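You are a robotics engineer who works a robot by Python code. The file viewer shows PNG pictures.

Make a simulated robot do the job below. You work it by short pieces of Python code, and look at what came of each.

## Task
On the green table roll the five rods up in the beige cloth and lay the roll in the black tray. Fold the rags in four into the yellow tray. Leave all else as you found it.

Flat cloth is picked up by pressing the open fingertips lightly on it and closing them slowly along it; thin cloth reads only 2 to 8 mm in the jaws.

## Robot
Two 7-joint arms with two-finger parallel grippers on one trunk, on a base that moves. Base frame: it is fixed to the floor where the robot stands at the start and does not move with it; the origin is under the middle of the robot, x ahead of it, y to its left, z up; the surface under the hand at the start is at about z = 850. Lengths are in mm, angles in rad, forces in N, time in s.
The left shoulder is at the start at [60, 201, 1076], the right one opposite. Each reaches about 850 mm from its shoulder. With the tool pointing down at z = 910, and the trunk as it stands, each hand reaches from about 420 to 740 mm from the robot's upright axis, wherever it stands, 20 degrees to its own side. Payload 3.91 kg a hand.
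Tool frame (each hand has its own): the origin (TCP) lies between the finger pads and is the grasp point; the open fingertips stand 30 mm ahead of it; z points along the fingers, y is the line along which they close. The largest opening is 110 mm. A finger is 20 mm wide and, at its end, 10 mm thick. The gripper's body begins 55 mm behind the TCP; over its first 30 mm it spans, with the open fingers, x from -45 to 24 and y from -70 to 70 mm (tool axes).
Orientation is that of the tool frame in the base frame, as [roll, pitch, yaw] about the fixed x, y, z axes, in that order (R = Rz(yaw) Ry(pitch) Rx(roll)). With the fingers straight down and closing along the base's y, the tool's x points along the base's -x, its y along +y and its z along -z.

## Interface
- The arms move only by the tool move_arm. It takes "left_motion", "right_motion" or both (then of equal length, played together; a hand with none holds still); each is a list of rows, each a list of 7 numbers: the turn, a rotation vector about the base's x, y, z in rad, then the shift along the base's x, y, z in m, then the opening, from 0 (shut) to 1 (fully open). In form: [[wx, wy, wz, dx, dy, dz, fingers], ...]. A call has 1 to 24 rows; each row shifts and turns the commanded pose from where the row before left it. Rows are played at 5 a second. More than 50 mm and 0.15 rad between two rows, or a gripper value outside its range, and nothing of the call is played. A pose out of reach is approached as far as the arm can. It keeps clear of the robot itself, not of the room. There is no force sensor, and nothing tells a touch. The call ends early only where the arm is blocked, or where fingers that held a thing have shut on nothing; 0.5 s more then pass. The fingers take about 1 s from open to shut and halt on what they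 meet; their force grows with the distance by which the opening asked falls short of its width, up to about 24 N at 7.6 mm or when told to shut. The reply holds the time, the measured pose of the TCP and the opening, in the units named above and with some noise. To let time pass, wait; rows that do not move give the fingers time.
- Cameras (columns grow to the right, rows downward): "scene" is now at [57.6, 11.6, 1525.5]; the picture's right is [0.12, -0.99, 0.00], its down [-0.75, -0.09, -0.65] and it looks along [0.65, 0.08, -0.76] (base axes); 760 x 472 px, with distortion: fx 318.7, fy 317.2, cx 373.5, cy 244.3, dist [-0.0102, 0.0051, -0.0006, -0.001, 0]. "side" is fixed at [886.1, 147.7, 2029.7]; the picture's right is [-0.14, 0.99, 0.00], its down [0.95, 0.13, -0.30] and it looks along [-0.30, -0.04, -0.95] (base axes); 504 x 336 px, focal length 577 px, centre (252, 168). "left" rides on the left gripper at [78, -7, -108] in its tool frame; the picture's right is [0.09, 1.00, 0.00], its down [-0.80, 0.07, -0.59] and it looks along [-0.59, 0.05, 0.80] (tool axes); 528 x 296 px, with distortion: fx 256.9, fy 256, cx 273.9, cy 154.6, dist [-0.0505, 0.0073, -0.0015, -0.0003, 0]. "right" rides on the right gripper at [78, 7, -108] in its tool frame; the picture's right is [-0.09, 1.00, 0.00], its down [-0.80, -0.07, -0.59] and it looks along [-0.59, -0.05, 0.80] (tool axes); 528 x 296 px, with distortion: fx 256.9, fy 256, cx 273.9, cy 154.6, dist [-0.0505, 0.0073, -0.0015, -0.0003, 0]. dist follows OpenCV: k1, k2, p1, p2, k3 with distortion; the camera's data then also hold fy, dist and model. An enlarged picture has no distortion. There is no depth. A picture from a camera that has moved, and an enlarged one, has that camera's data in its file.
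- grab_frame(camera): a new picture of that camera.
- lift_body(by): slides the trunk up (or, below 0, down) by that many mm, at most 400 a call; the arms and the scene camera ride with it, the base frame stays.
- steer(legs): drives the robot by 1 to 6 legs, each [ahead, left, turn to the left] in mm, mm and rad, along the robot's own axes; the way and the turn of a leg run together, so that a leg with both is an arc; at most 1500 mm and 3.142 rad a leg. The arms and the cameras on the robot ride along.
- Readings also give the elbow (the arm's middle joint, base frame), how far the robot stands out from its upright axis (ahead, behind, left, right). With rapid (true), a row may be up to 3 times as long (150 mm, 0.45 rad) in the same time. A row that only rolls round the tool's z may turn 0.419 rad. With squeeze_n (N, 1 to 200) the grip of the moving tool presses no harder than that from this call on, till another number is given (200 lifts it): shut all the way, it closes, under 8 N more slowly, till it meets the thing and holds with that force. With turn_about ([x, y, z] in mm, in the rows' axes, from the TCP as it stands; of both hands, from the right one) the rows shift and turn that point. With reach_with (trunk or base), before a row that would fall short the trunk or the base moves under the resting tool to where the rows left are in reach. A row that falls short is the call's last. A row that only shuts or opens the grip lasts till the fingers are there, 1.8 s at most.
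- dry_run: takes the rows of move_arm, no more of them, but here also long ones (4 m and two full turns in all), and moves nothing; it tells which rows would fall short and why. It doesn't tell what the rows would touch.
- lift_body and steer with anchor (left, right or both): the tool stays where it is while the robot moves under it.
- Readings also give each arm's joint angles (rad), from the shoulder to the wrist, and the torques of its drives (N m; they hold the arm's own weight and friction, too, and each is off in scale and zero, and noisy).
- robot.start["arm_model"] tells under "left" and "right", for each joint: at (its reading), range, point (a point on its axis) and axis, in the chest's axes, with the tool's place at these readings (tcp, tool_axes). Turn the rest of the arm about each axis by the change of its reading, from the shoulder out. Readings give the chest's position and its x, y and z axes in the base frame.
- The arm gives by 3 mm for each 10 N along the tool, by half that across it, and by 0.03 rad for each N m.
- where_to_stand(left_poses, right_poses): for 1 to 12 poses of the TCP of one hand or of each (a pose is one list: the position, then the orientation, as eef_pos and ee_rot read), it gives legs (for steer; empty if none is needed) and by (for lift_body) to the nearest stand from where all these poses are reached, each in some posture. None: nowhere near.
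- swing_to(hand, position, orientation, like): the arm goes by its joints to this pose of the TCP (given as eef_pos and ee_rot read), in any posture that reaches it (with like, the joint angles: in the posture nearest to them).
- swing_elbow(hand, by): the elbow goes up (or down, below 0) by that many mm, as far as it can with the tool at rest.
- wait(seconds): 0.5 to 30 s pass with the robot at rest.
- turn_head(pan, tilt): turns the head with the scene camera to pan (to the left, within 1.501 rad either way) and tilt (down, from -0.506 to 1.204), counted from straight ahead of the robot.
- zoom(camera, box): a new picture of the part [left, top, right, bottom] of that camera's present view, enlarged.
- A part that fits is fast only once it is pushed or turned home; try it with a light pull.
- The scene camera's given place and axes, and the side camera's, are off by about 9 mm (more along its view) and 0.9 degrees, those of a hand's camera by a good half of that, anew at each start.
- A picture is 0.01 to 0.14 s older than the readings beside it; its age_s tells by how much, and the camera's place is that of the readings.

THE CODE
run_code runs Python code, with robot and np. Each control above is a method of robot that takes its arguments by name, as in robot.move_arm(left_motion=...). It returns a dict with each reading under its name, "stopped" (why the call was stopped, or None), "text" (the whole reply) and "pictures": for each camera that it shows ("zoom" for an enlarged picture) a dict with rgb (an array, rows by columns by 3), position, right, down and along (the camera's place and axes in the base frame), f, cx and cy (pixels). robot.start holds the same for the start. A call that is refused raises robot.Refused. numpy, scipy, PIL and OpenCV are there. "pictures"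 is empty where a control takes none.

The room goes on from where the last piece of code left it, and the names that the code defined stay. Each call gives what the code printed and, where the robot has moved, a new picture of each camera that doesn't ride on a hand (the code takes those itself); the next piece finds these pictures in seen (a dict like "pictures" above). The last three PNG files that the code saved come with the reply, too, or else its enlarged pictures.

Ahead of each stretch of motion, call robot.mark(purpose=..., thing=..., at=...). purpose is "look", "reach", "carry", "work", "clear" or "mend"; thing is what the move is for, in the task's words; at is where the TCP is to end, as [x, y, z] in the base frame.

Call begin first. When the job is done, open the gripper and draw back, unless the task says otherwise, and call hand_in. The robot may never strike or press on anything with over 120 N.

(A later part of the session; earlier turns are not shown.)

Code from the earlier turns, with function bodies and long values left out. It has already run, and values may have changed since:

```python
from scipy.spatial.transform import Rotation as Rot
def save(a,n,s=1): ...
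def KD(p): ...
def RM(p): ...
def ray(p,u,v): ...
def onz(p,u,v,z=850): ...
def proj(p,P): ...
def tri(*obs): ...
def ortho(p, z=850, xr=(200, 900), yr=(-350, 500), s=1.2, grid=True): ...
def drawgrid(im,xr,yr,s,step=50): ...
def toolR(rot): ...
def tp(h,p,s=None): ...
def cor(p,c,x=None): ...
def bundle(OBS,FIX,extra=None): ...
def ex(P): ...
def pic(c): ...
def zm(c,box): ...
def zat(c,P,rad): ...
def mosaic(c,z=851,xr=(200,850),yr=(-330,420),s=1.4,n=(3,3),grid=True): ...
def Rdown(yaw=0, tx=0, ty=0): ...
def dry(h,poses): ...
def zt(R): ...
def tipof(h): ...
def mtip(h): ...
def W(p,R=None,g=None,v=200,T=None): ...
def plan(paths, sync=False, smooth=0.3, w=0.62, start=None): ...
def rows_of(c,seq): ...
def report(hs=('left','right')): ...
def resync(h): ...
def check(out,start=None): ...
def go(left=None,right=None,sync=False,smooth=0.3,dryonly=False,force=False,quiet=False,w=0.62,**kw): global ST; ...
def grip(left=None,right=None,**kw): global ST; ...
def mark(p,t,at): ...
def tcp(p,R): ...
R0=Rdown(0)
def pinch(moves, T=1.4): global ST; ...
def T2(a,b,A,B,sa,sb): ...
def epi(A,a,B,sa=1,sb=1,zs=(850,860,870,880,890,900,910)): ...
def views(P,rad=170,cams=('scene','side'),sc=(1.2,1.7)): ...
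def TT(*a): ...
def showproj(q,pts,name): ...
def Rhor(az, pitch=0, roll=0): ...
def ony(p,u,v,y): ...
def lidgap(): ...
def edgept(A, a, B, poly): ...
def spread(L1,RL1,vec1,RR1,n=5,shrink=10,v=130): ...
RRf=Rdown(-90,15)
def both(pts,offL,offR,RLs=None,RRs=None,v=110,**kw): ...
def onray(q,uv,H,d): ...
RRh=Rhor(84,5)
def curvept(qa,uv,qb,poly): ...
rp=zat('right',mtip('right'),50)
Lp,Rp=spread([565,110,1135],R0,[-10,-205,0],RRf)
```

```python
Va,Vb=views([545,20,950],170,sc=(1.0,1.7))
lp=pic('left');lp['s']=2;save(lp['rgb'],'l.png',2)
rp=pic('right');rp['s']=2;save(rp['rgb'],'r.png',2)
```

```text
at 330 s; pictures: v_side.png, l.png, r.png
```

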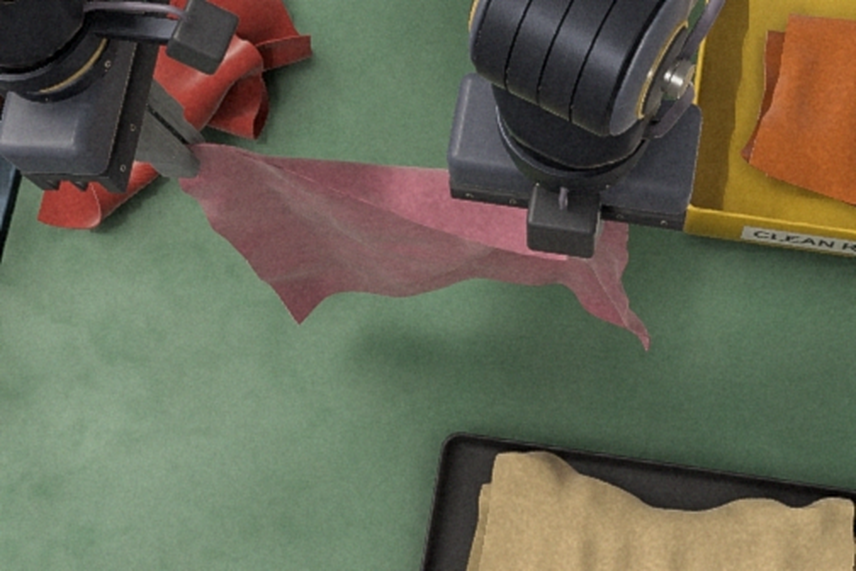

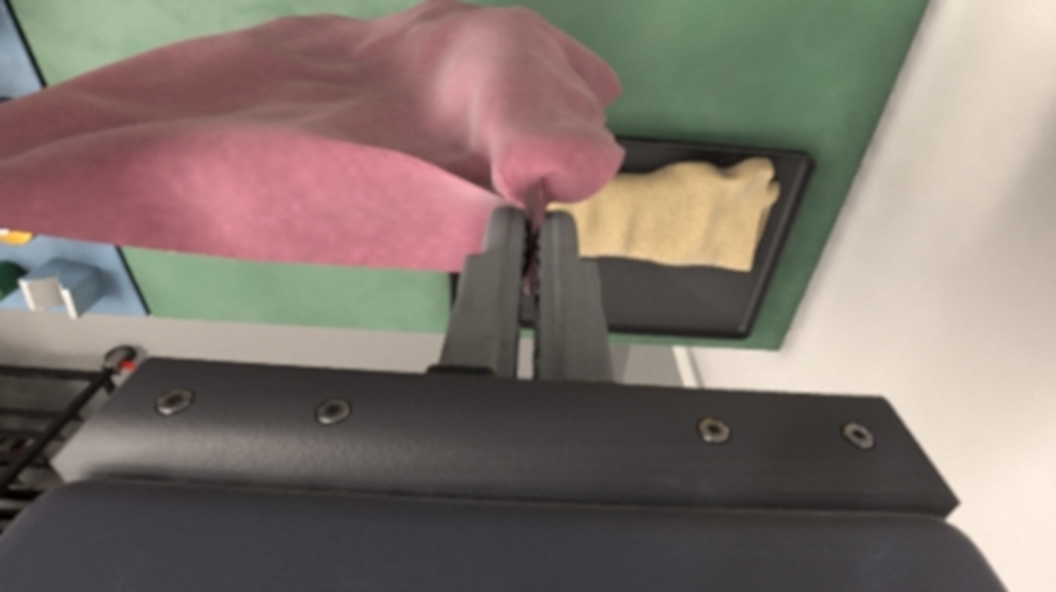

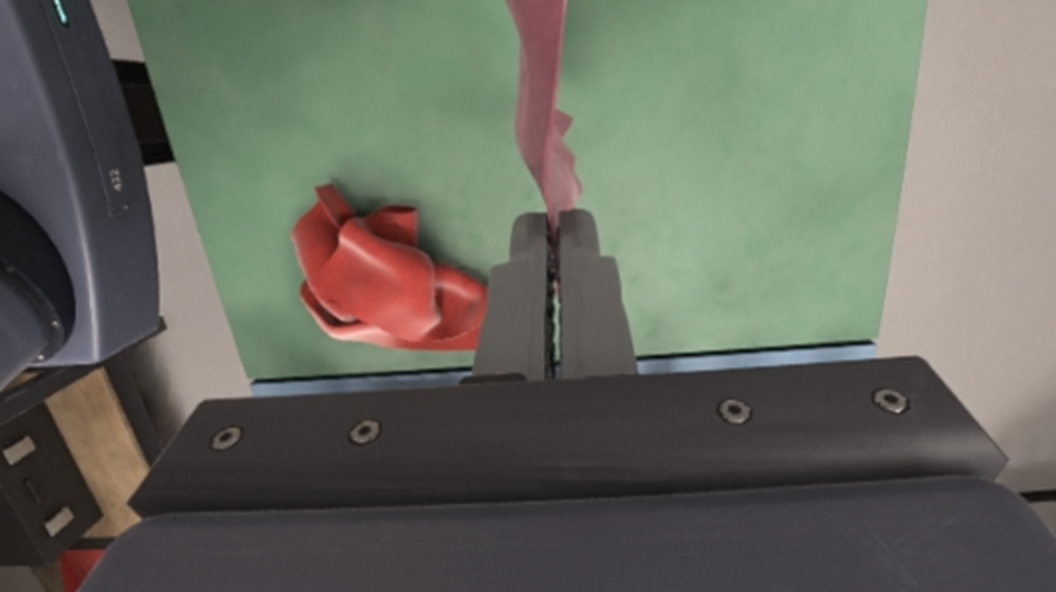

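```python
BR=TT((rp,(572,117)),(Vb,(301,323)))
for z in (880,895,910,925): print(z,onz(Vb,647/1.7,350/1.7,z).round(0),onz(Vb,400/1.7,296/1.7,z).round(0),onz(Vb,520/1.7,282/1.7,z).round(0))
q=zm('right',[230,0,330,120]);save(q['rgb'],'r.png',1.5)
a=zat('scene',[545,20,950],170);a['s']=1.3;save(a['rgb'],'s.png',1.3)
```

```text
[565.8 -64.5 894.7] [0.5 0.5]
880 [545. 162. 880.] [533.  -5. 880.] [511.  72. 880.]
895 [549. 161. 895.] [538.  -3. 895.] [516.  73. 895.]
910 [554. 161. 910.] [542.  -2. 910.] [521.  74. 910.]
925 [558. 161. 925.] [547.   0. 925.] [526.  75. 925.]
at 330 s; pictures: r.png, s.png
```

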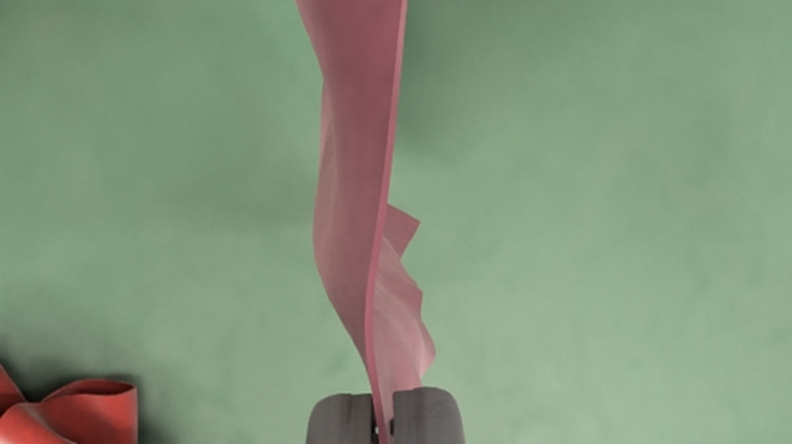

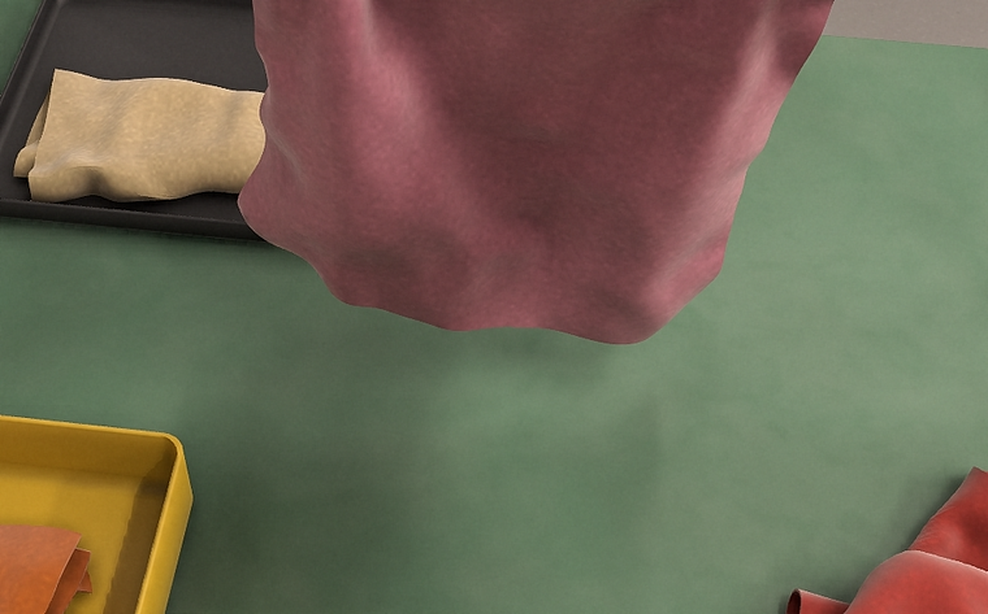

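```python
mark('work','pink rag (lay it out)',tcp([450,97,955],R0))
both([(608,1114),(596,1096),(555,1071),(465,985),(440,955)],[10,97,0],[0,-108,0])
Va,Vb=views([520,10,880],190,sc=(1.3,1.7))
lp=pic('left');lp['s']=2;save(lp['rgb'],'l.png',2)
```

```text
left tip [449.2  97.2 955.1] err [-0.8  0.2  0.1] rot err 0.006 open 3.2 elbow [232.0, 243.0, 1364.0] q [-0.34  0.57  0.01  1.75 -0.41  0.98  0.59] tau [-6.5 -8.7  1.7 -4.2  0.   0.1  0.1]
right tip [ 438.6 -110.3  955.1] err [-1.4 -2.3  0.1] rot err 0.004 open 1.8 elbow [201.0, -217.0, 1383.0] q [-0.57  0.52 -0.52  1.85  0.21  0.85  1.54] tau [-5.6 -8.7  1.6 -5.2  0.2  0.   0. ]
t 333.7 out [500.0, 290.0, 310.0, 300.0] chest [2.1, -0.0, 1076.0] base [-3.0, -1.9, -0.001]
at 334 s; pictures: scene, side, v_scene.png, v_side.png, l.png
```

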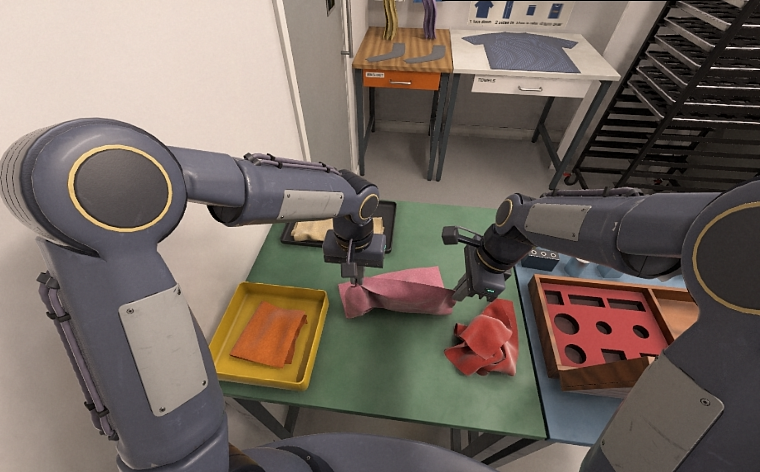

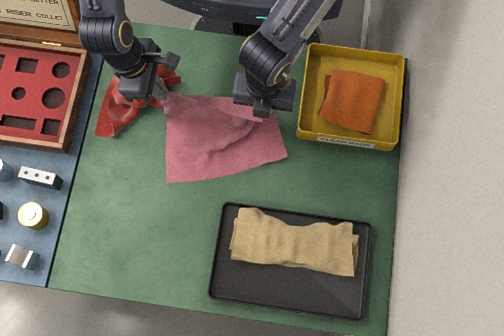

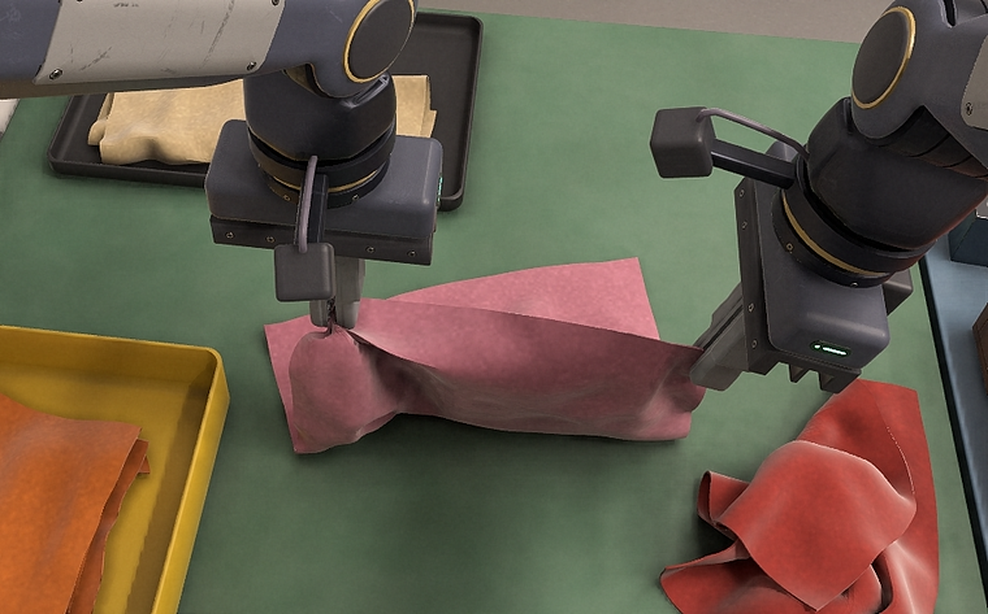

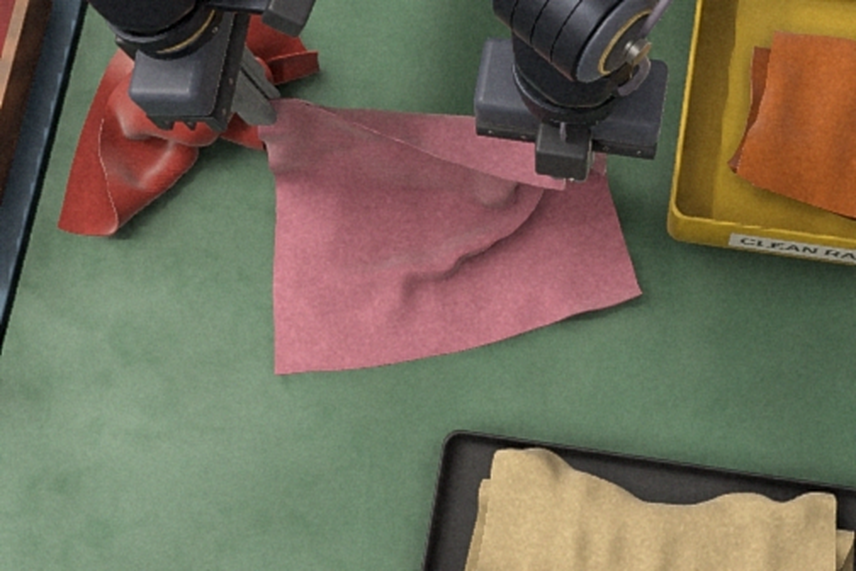

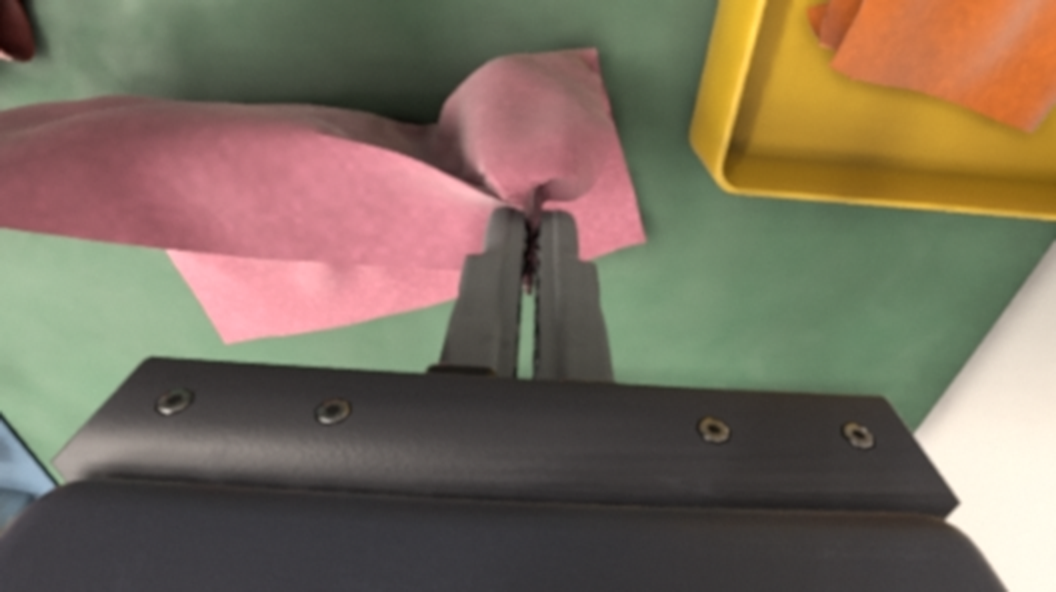

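```python
BL=TT((Va,(264,325)),(Vb,(641,295)),(lp,(646,243)))
BR=TT((Va,(637,258)),(Vb,(275,374)),(lp,(224,343)))
print(np.linalg.norm(BL-BR))
TT((Va,(296,452)),(lp,(597,48)))
for uv in [(460,352),(275,200),(610,190),(410,280),(520,220)]: print(uv,onz(Vb,uv[0]/1.7,uv[1]/1.7,853).round(0))
print(onz(Va,685/1.3,437/1.3,858).round(0),onz(Va,420/1.3,414/1.3,865).round(0))
rp=pic('right');rp['s']=2;save(rp['rgb'],'r.png',2)
```

```text
[498.2 157.3 862.2] [1.3 0.3 1.6]
[592.2 -87.6 853.6] [1.3 0.8 0.5]
262.4530864385133
[409.6 119.4 863.8] [0.8 0.8]
(460, 352) [557.  37. 853.]
(275, 200) [ 464. -114.  853.]
(610, 190) [419. 125. 853.]
(410, 280) [509.  -7. 853.]
(520, 220) [452.  64. 853.]
[ 453. -115.  858.] [444.  49. 865.]
at 334 s; pictures: r.png
```

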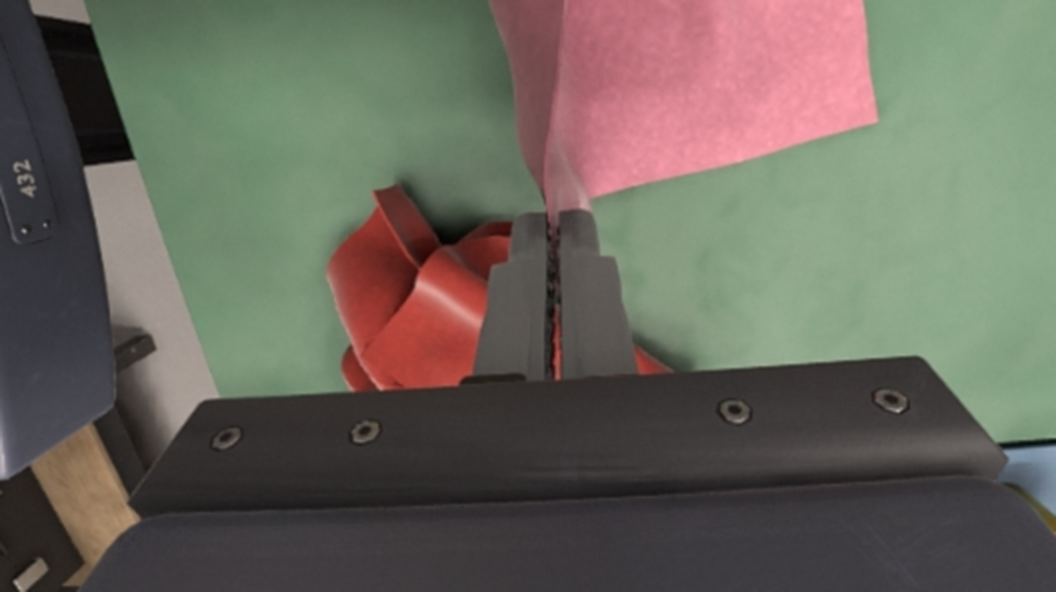

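```python
def frame(BL,BR):
    t=np.array([BL[0]-BR[0],BL[1]-BR[1],0.]);t/=np.linalg.norm(t);n=np.array([t[1],-t[0],0.])
    return n,t,np.degrees(np.arctan2(n[1],n[0]))
n_,t_,ang=frame(BL,BR);print(n_,t_,ang)
def at(C,s,t,h): return np.array([C[0],C[1],850.])+s*n_+t*t_+[0,0,h]
RZ=lambda a: Rot.from_euler('z',a,degrees=True)
mark('work','pink rag (first fold)',tcp(at(BL,-14,-45,20),Rdown(ang)))
go(left=[W(at(BL,-64,-42,86),Rdown(ang*0.5),v=100),W(at(BL,-48,-45,60),Rdown(ang),v=100),W(at(BL,-25,-45,38),Rdown(ang),v=80)],
   right=[W(at(BR,-110,17,100),RZ(ang*0.5)*Rdown(-90,15,6),v=100),W(at(BR,-60,10,72),RZ(ang)*Rdown(-90,15,14),v=100),W(at(BR,-30,9,40),RZ(ang)*Rdown(-90,15,20),v=80)],sync=True)
Va,Vb=views([500,10,870],190,sc=(1.3,1.7))
lp=pic('left');lp['s']=2;rp=pic('right');rp['s']=2
save(np.vstack([lp['rgb'],rp['rgb']]),'lr.png',2)
```

```text
[0.934 0.358 0.   ] [-0.358  0.934  0.   ] 20.996048464346227
left tip [490.6 106.6 887.7] err [-0.4  0.3 -0.3] rot err 0.003 open 3.2 elbow [282.1, 218.0, 1331.0] q [-0.31  0.76 -0.1   1.65 -0.37  0.85  0.86] tau [ -6.8 -10.6   1.4  -3.9   0.    0.    0. ]
right tip [559.7 -92.3 889.7] err [-1.3 -2.4 -0.3] rot err 0.004 open 1.8 elbow [364.0, -158.0, 1218.0] q [-0.29  1.22 -0.37  0.8   0.16  1.6   1.26] tau [ -8.3 -18.7   0.9  -5.2   0.2   0.3  -0. ]
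t 336.2 out [710.0, 290.0, 290.0, 290.0] chest [2.9, 0.1, 1076.0] base [-3.0, -1.9, -0.001]
at 336 s; pictures: scene, side, v_scene.png, v_side.png, lr.png
```

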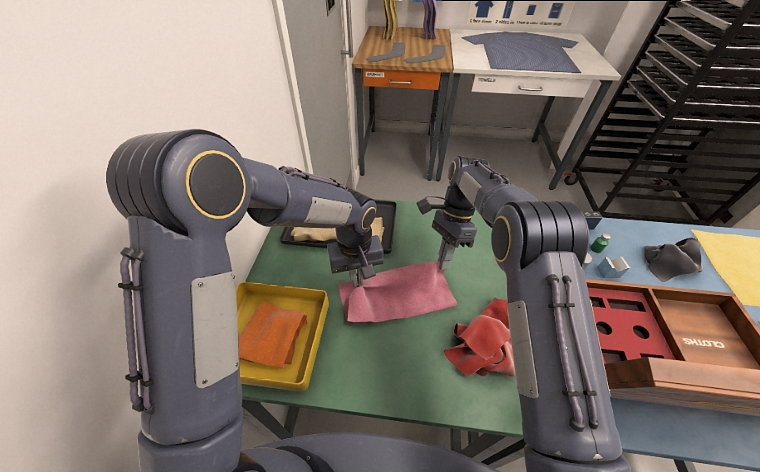

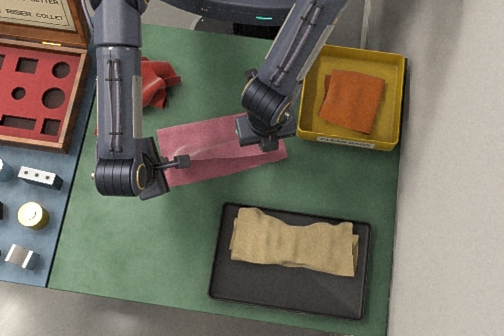

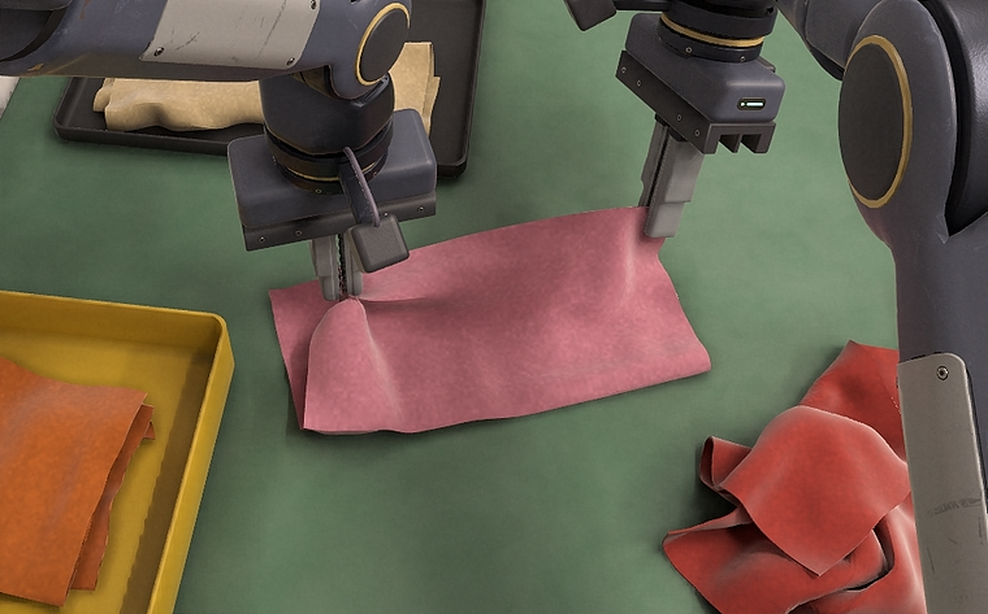

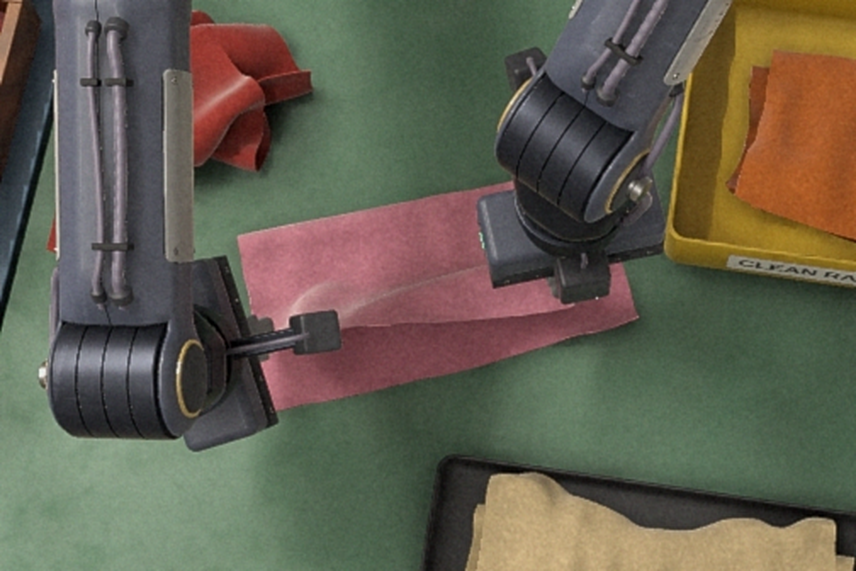

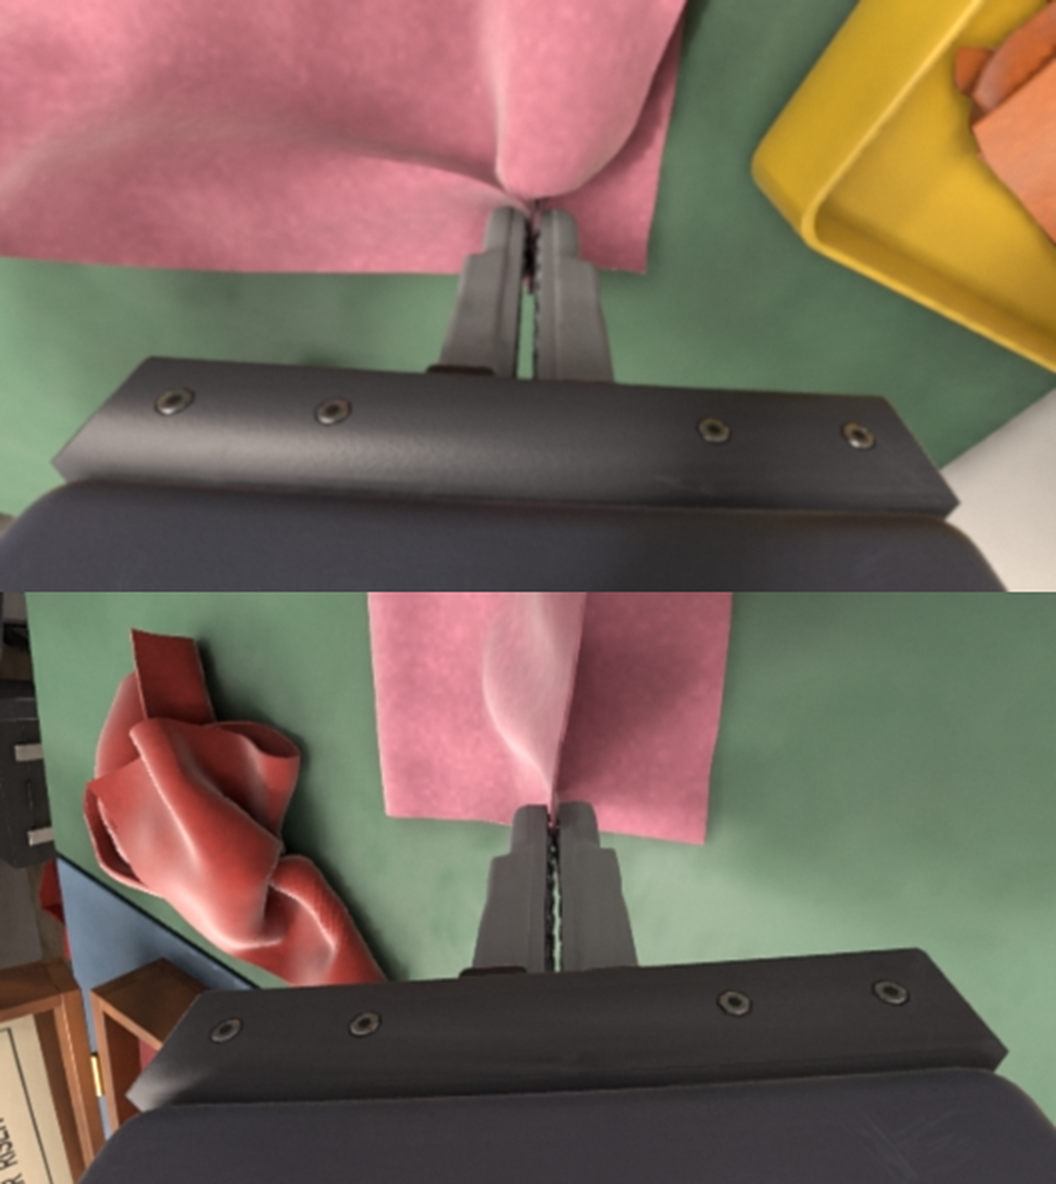

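```python
BL=TT((Va,(270,291)),(Vb,(638,318)),(lp,(646,272)))
BR=onz(rp,705/2,251/2,853);print(BR)
FR=TT((Va,(710,370)),(Vb,(238,237)),(rp,(387,223)))
FL=onz(Va,304/1.3,430/1.3,860);print(FL)
n_,t_,ang=frame(BL,BR);print(ang,np.linalg.norm(BL-BR),(FR-BR)@n_,(FL-BL)@n_,(FR-BR)@t_,(FL-BL)@t_)
for h,C in(('left',BL),('right',BR)): d=mtip(h)-C;print(h,d@n_,d@t_)
```

```text
[498.6 157.4 861.7] [0.3 0.3 0.6]
[602.764 -84.402 853.   ]
[ 479.8 -131.5  855.1] [1.5 0.4 1.1]
[403.081 117.099 860.   ]
23.31080276218012 263.4148550737725 -131.55660131239998 -103.64553500858307 5.403532665599315 0.8015289551798946
left -27.39155926081391 -43.46285515375286
right -42.67912136062822 9.750759641138877
at 336 s; pictures: none, as the robot has not moved
```

```python
RLf=Rdown(ang);RRg=RZ(ang)*Rdown(-90,15,22)
go(left=[W(at(BL,-13,-44,22),RLf,v=50)],right=[W(at(BR,-16,10,15),RRg,v=50)],sync=True)
mark('clear','pink rag',tcp(at(BL,-20,-30,90),RLf))
go(left=[W(at(BL,-13,-36,22),RLf,44,T=1.0),W(at(BL,-20,-30,90),RLf,44,v=110)],
   right=[W(at(BR,-15,10,16),RRg,18,T=1.0),W(at(BR,14,-8,75),RRg,30,v=110)],sync=True)
Va,Vb=views([500,10,870],190,sc=(1.3,1.7))
lp=pic('left');lp['s']=2;rp=pic('right');rp['s']=2
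save(np.vstack([lp['rgb'],rp['rgb']]),'lr.png',2)
```

```text
left tip [503.8 111.8 871.6] err [-0.2 -0.  -0.4] rot err 0.003 open 3.2 elbow [295.0, 215.0, 1319.0] q [-0.29  0.81 -0.11  1.61 -0.36  0.83  0.87] tau [ -7.8 -11.6   1.5  -3.4  -0.   -0.1   0.1]
right tip [582.7 -83.8 865.1] err [-1.4 -2.3  0.1] rot err 0.006 open 1.8 elbow [384.0, -148.0, 1158.0] q [-0.24  1.4  -0.36  0.5   0.16  1.74  1.26] tau [ -9.1 -19.9   1.   -5.6   0.2   0.3  -0. ]
t 337.8 out [740.0, 290.0, 290.0, 290.0] chest [3.1, 0.2, 1076.0] base [-3.0, -1.9, -0.001]
Traceback (most recent call last):
  File "code133", line 4, in <module>
    go(left=[W(at(BL,-13,-36,22),RLf,44,T=1.0),W(at(BL,-20,-30,90),RLf,44,v=110)],
    ~~^^^^^^^^^^^^^^^^^^^^^^^^^^^^^^^^^^^^^^^^^^^^^^^^^^^^^^^^^^^^^^^^^^^^^^^^^^^^
  File "code15", line 63, in go
    if 'every row' not in t and not force: raise RuntimeError(t)
                                           ^^^^^^^^^^^^^^^^^^^^^
RuntimeError: right hand would fall short: row 8, 9, 10 (row 8: joint 6 at its end (1 is at the shoulder); short by 9.0 mm and 0.0 rad; no clear posture reaches the last pose from here; it does with the base 100.0 mm ahead and 0.0 to the left; it does with the tool turned by [0.209, -0.471, -0.14] rad about the base axes; with reach_with the robot looks for a place from which the rows are in reach)
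at 338 s; pictures: scene, side
```

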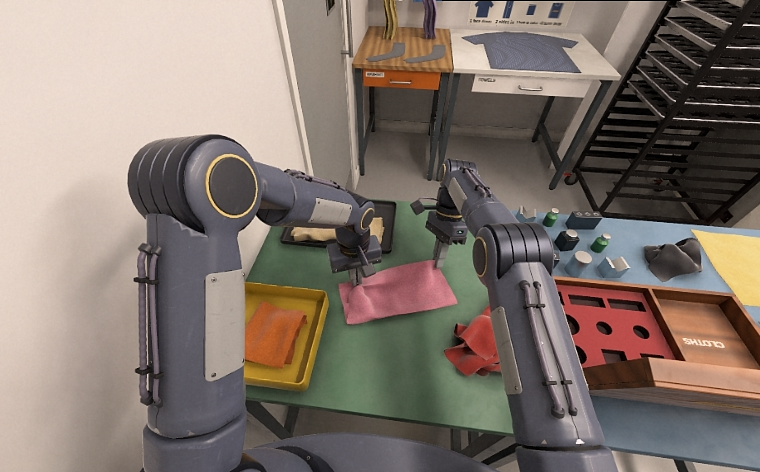

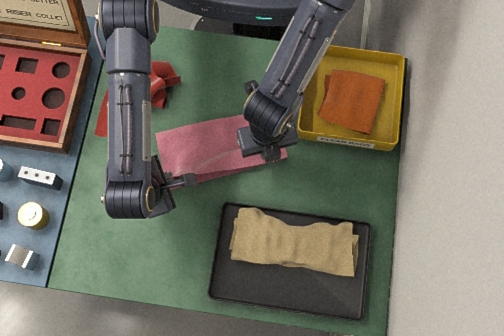

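```python
go(left=[W(at(BL,-13,-36,22),RLf,44,T=1.0),W(at(BL,-20,-30,100),RLf,44,v=110)],
   right=[W(at(BR,-15,10,16),RRg,18,T=1.0),W(at(BR,-6,2,75),RZ(ang)*Rdown(-80,10,4),30,v=110)],sync=True)
Va,Vb=views([500,10,870],190,sc=(1.3,1.7))
lp=pic('left');lp['s']=2;rp=pic('right');rp['s']=2
save(np.vstack([lp['rgb'],rp['rgb']]),'lr.png',2)
```

```text
left tip [491.4 121.1 949.5] err [-0.6 -0.8 -0.5] rot err 0.003 open 43.7 elbow [251.0, 233.0, 1353.0] q [-0.33  0.64 -0.1   1.61 -0.33  1.    0.85] tau [-7.2 -9.8  1.6 -4.2  0.   0.   0. ]
right tip [595.5 -87.1 924.8] err [-1.  -2.2 -0.2] rot err 0.006 open 29.9 elbow [335.0, -166.0, 1269.0] q [-0.35  1.05 -0.36  0.97  0.12  1.31  1.1 ] tau [ -8.2 -17.4   1.   -5.4   0.2   0.   -0. ]
t 341.3 out [670.0, 290.0, 300.0, 290.0] chest [2.7, 0.1, 1076.0] base [-3.0, -1.9, -0.001]
at 341 s; pictures: scene, side, v_scene.png, v_side.png, lr.png
```

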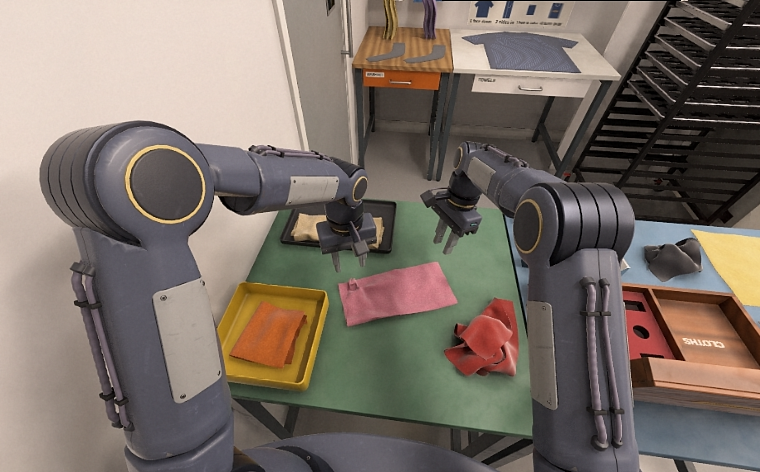

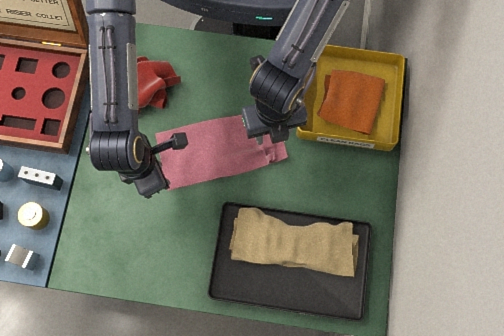

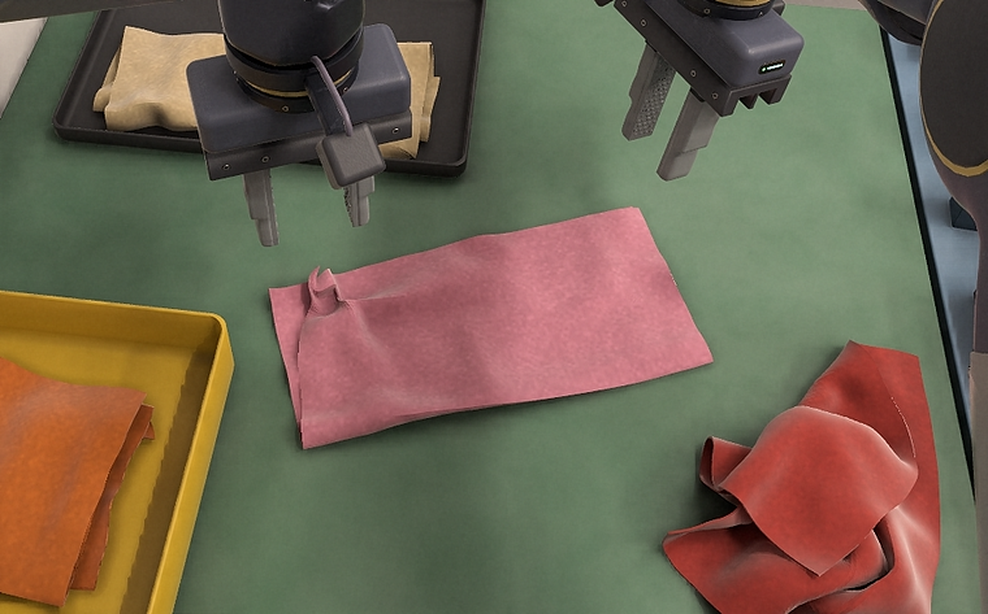

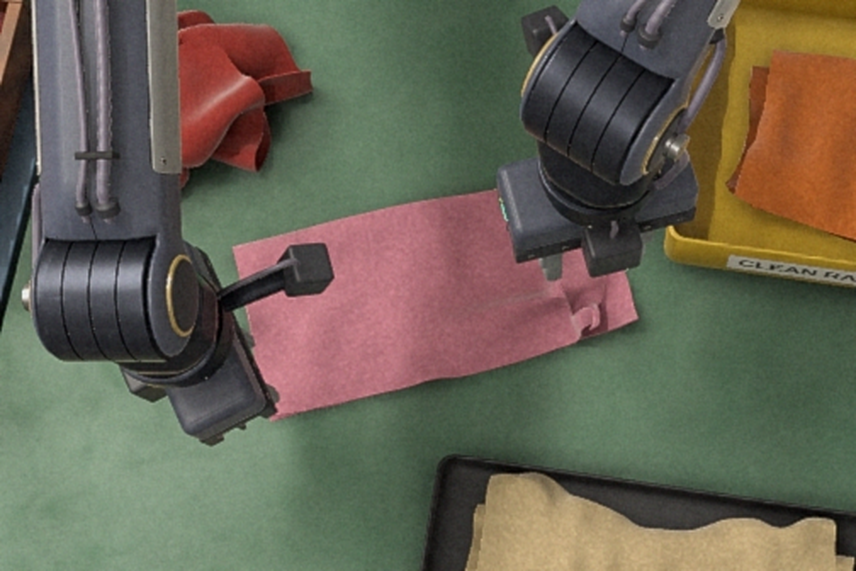

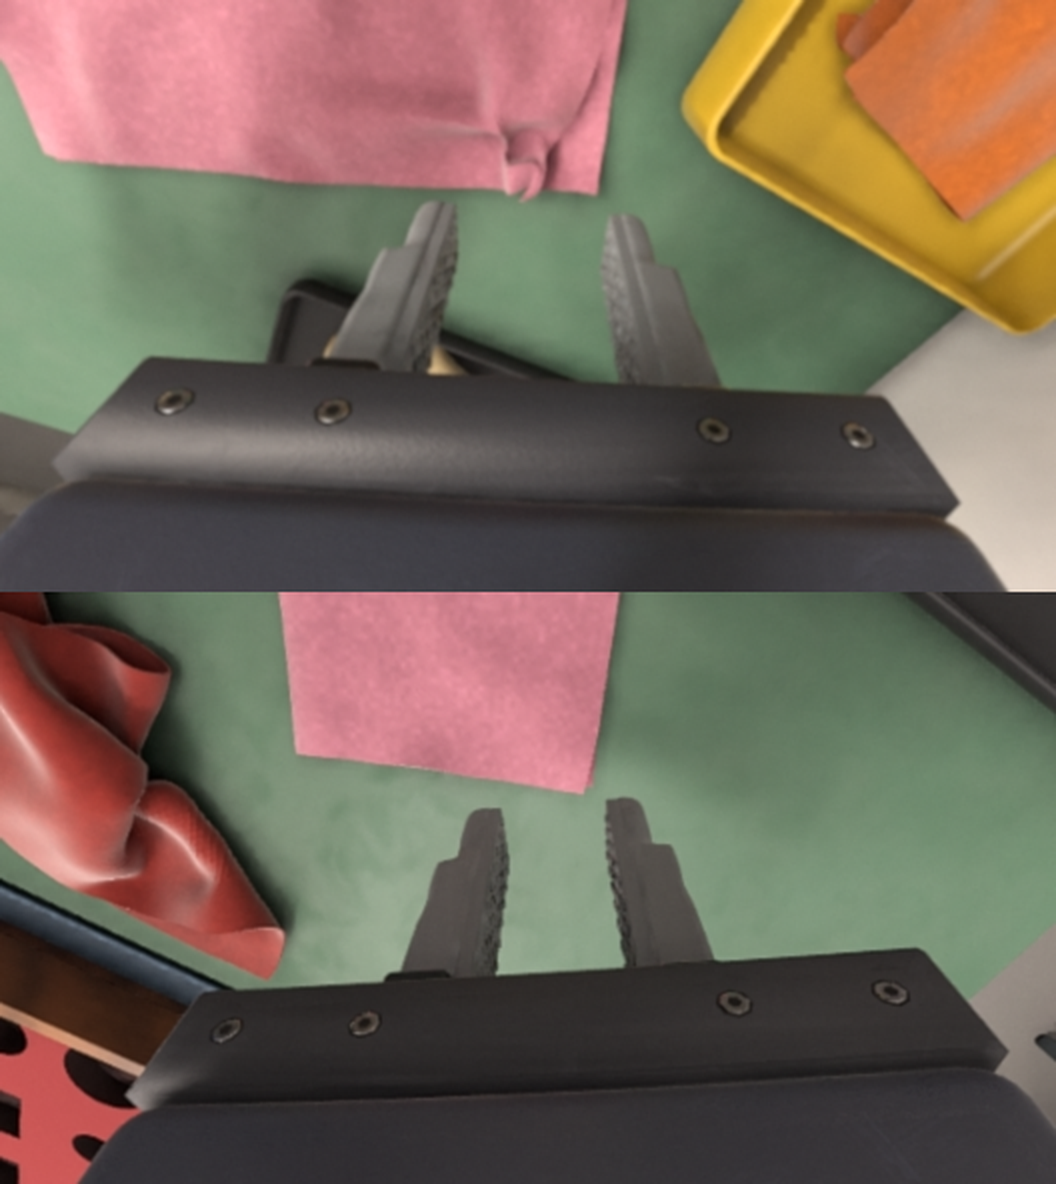

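```python
Va,Vb=views([500,125,865],45,sc=(1.2,1.6))
lp=zat('left',[500,125,865],45);lp['s']=1.8;save(lp['rgb'],'l.png',1.8)
```

```text
at 341 s; pictures: v_scene.png, v_side.png, l.png
```

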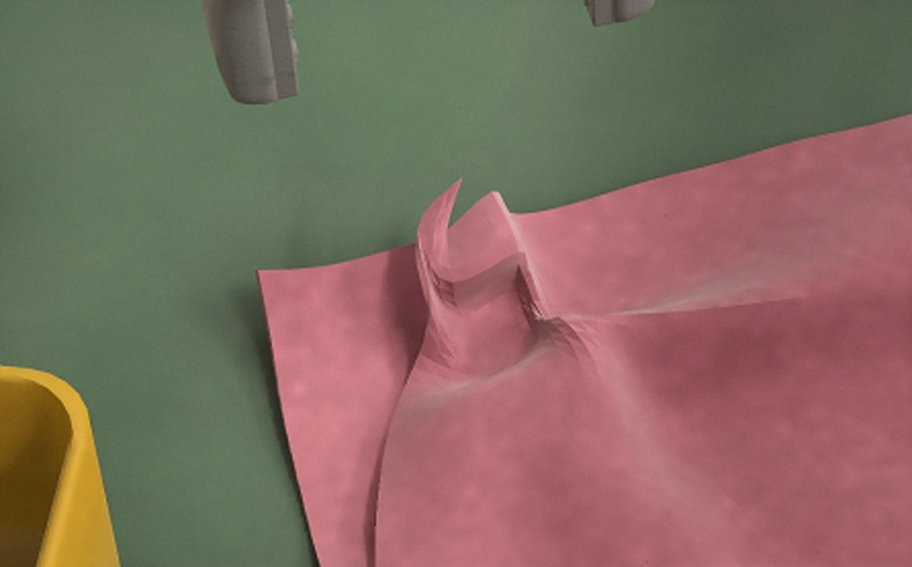

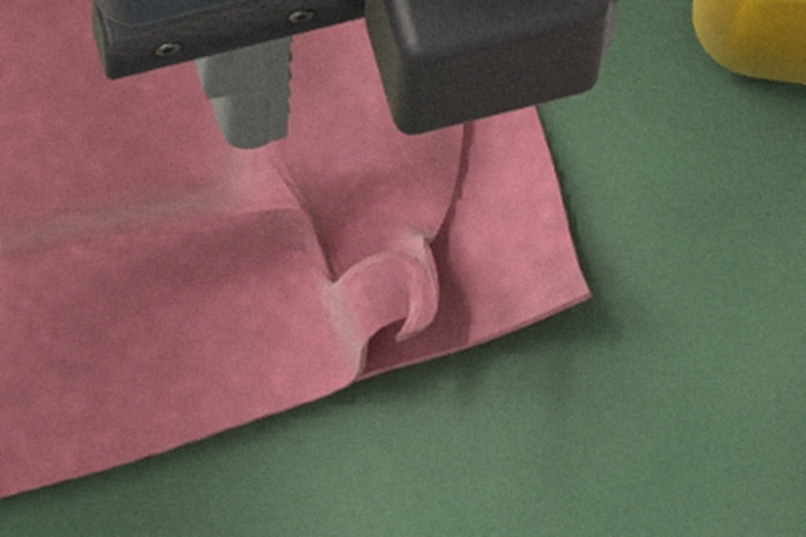

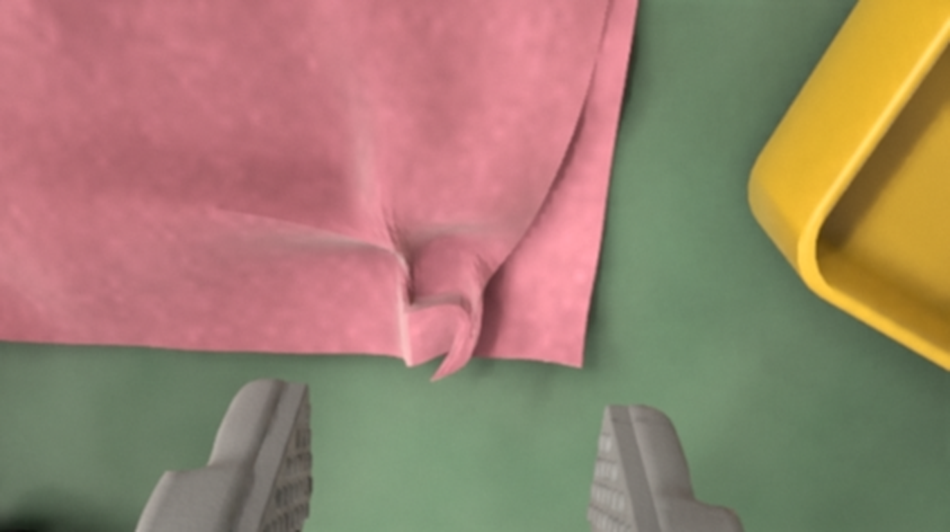

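```python
for nm,X in [('tip',TT((Va,(461,179)),(Vb,(398,339)),(lp,(432,380)))),('ridge',TT((Va,(497,193)),(lp,(409,365)))),('ridge end',TT((Va,(545,320)),(lp,(398,252)))),('BL',TT((Va,(258,270)),(Vb,(591,296)),(lp,(582,367)))),('foot',TT((Va,(515,214)),(Vb,(350,383)),(lp,(398,356))))]:
    d=X-BL;print(nm,round(d@n_),round(d@t_),round(X[2]))
```

```text
[515.4 125.9 872.9] [0.5 0.2 0.7]
[516.3 120.1 868.8] [0.6 0.6]
[494.4 107.7 866.1] [1.4 1.4]
[499.6 157.9 863.4] [0.5 0.5 1. ]
[520.  118.4 857.9] [0.5 0.4 0.8]
tip 3 -36 873
ridge 2 -41 869
ridge end -23 -44 866
BL 1 0 863
foot 4 -44 858
at 341 s; pictures: none, as the robot has not moved
```

```python
Rs=RZ(ang)*Rdown(0,1.2)
mark('mend','pink rag (smooth the creased corner)',tcp(at(BL,-10,-30,4),Rs))
MR=(BR+FR)/2
Rr=RZ(ang)*Rdown(0,4)
go(left=[W(at(BL,-11,-60,30),Rs,2,v=120),W(at(BL,-10,-59,3.4),Rs,2,v=40)],right=[W(at(MR,0,8,65),Rr,44)])
go(left=[W(at(BL,-10,-59+28,4.0),Rs,58,T=1.8)],smooth=0.0)
l=zat('left',mtip('left'),60);save(l['rgb'],'l.png',1.6)
go(left=[W(at(BL,-10,-29,30),Rs,58,v=80),W([520,215,985],Rdown(23),40)])
Va,Vb=views([500,10,870],190,sc=(1.3,1.7))
```

```text
left tip [511.6  98.5 853. ] err [-1.2 -0.7 -0.4] rot err 0.003 open 0.0 elbow [310.0, 198.0, 1304.0] q [-0.32  0.89 -0.13  1.55 -0.35  0.83  0.9 ] tau [ -7.7 -11.2   1.2  -3.3  -0.    0.1   0. ]
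right tip [ 536.7 -103.   914.9] err [-1.4 -2.4 -0.1] rot err 0.003 open 43.7 elbow [296.0, -217.0, 1318.0] q [-0.28  0.81 -0.11  1.42 -0.23  1.   -0.07] tau [ -7.3 -14.4   2.3  -5.3   0.2   0.    0. ]
t 344.4 out [590.0, 290.0, 290.0, 290.0] chest [2.6, -0.1, 1076.0] base [-3.0, -1.9, -0.001]
left tip [501.  124.6 854.3] err [-0.7 -0.4  0.3] rot err 0.002 open 57.5 elbow [302.0, 214.0, 1312.0] q [-0.28  0.84 -0.14  1.62 -0.36  0.8   0.86] tau [ -7.  -10.8   1.2  -3.5  -0.    0.1   0. ]
t 346.6 out [590.0, 290.0, 290.0, 290.0] chest [2.6, 0.0, 1076.0] base [-3.0, -1.9, -0.001]
left tip [519.9 215.1 984.7] err [-0.1  0.1 -0.3] rot err 0.003 open 39.6 elbow [239.0, 274.0, 1353.0] q [-0.15  0.57 -0.1   1.48 -0.33  1.13  0.61] tau [-7.5 -9.9  1.5 -4.7 -0.1  0.1  0. ]
t 348.4 out [600.0, 290.0, 340.0, 290.0] chest [2.6, 0.3, 1075.4] base [-3.0, -1.9, -0.001]
at 348 s; pictures: scene, side, l.png, v_scene.png, v_side.png
```

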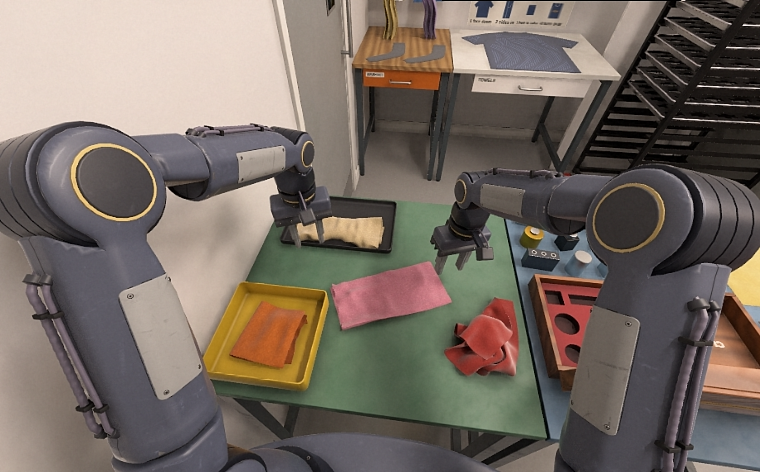

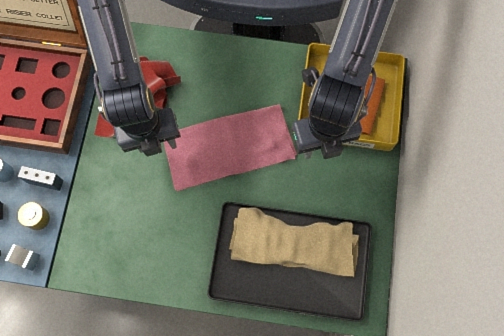

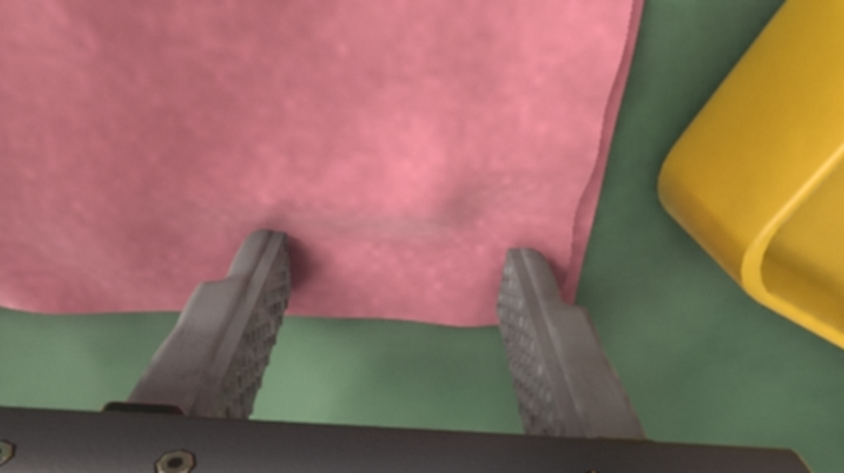

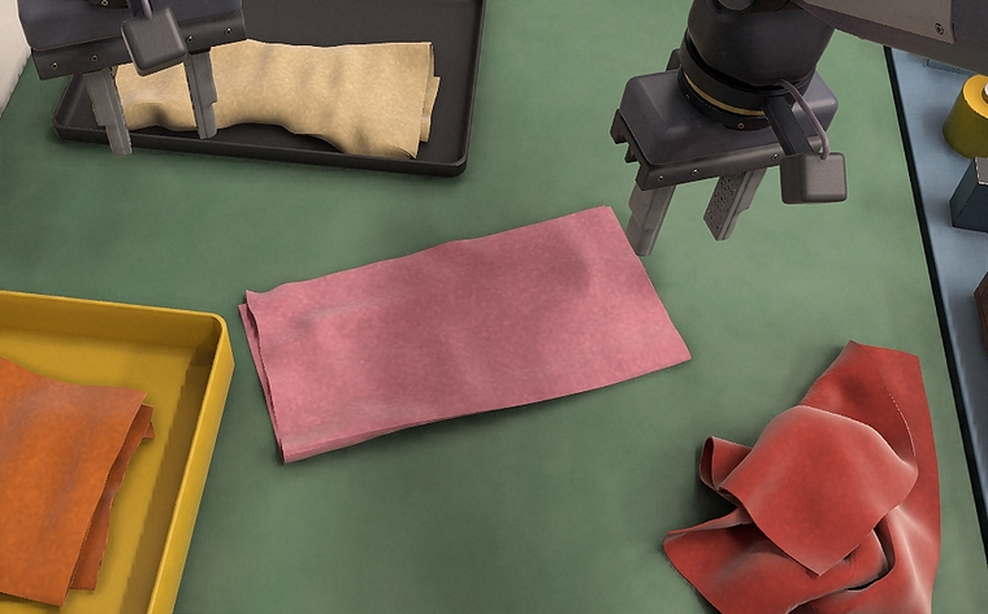

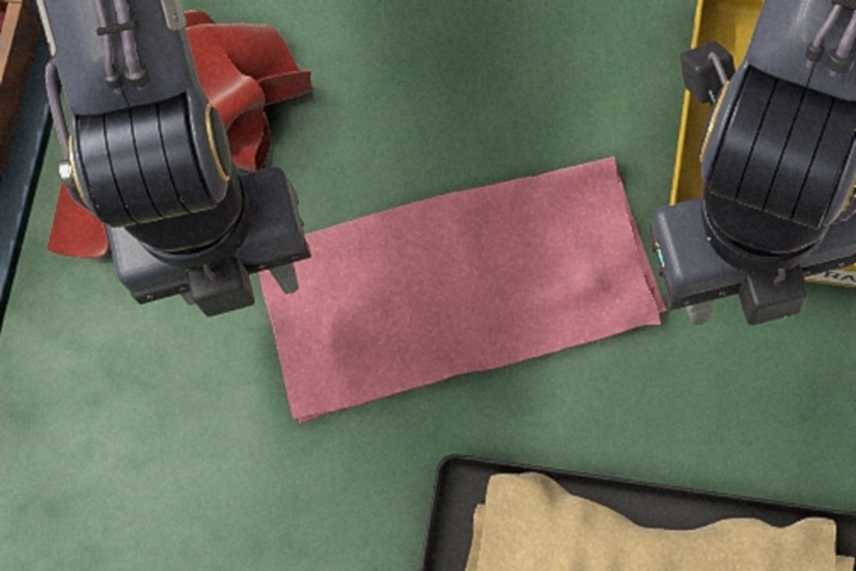

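```python
rp=pic('right');rp['s']=2;save(rp['rgb'],'r.png',2)
BR=TT((Va,(609,207)),(Vb,(296,420)));FR=onz(Va,691/1.3,358/1.3,855);print(FR)
BL=TT((Va,(240,305)),(Vb,(664,310)));TT((Va,(247,291)),(Vb,(659,324)));FL=TT((Va,(285,463)),(Vb,(614,157)))
MR=(BR+FR)/2;ML=(BL+FL)/2
n_,t_,ang=frame(ML,MR);print(MR,ML,ang,np.linalg.norm(ML-MR),np.linalg.norm(BR-FR),np.linalg.norm(BL-FL))
print('short side angles',np.degrees(np.arctan2(*(BR-FR)[1::-1])),np.degrees(np.arctan2(*(BL-FL)[1::-1])))
q=zat('right',MR,50);save(q['rgb'],'r2.png',1.6)
```

```text
[605.  -65.2 853. ] [0.4 0.4]
[ 486.744 -118.285  855.   ]
[488.2 175.4 857.6] [0.5 0.5]
[499.2 173.1 858.2] [0.4 0.4]
[380.2 124.1 860.6] [0.1 0.1]
[545.888 -91.76  854.015] [434.215 149.723 859.108] 24.81798431529602 266.1027888093968 129.6543776980803 119.58645080424164
short side angles 24.155781882854406 25.41016126293798
at 348 s; pictures: r.png, r2.png
```

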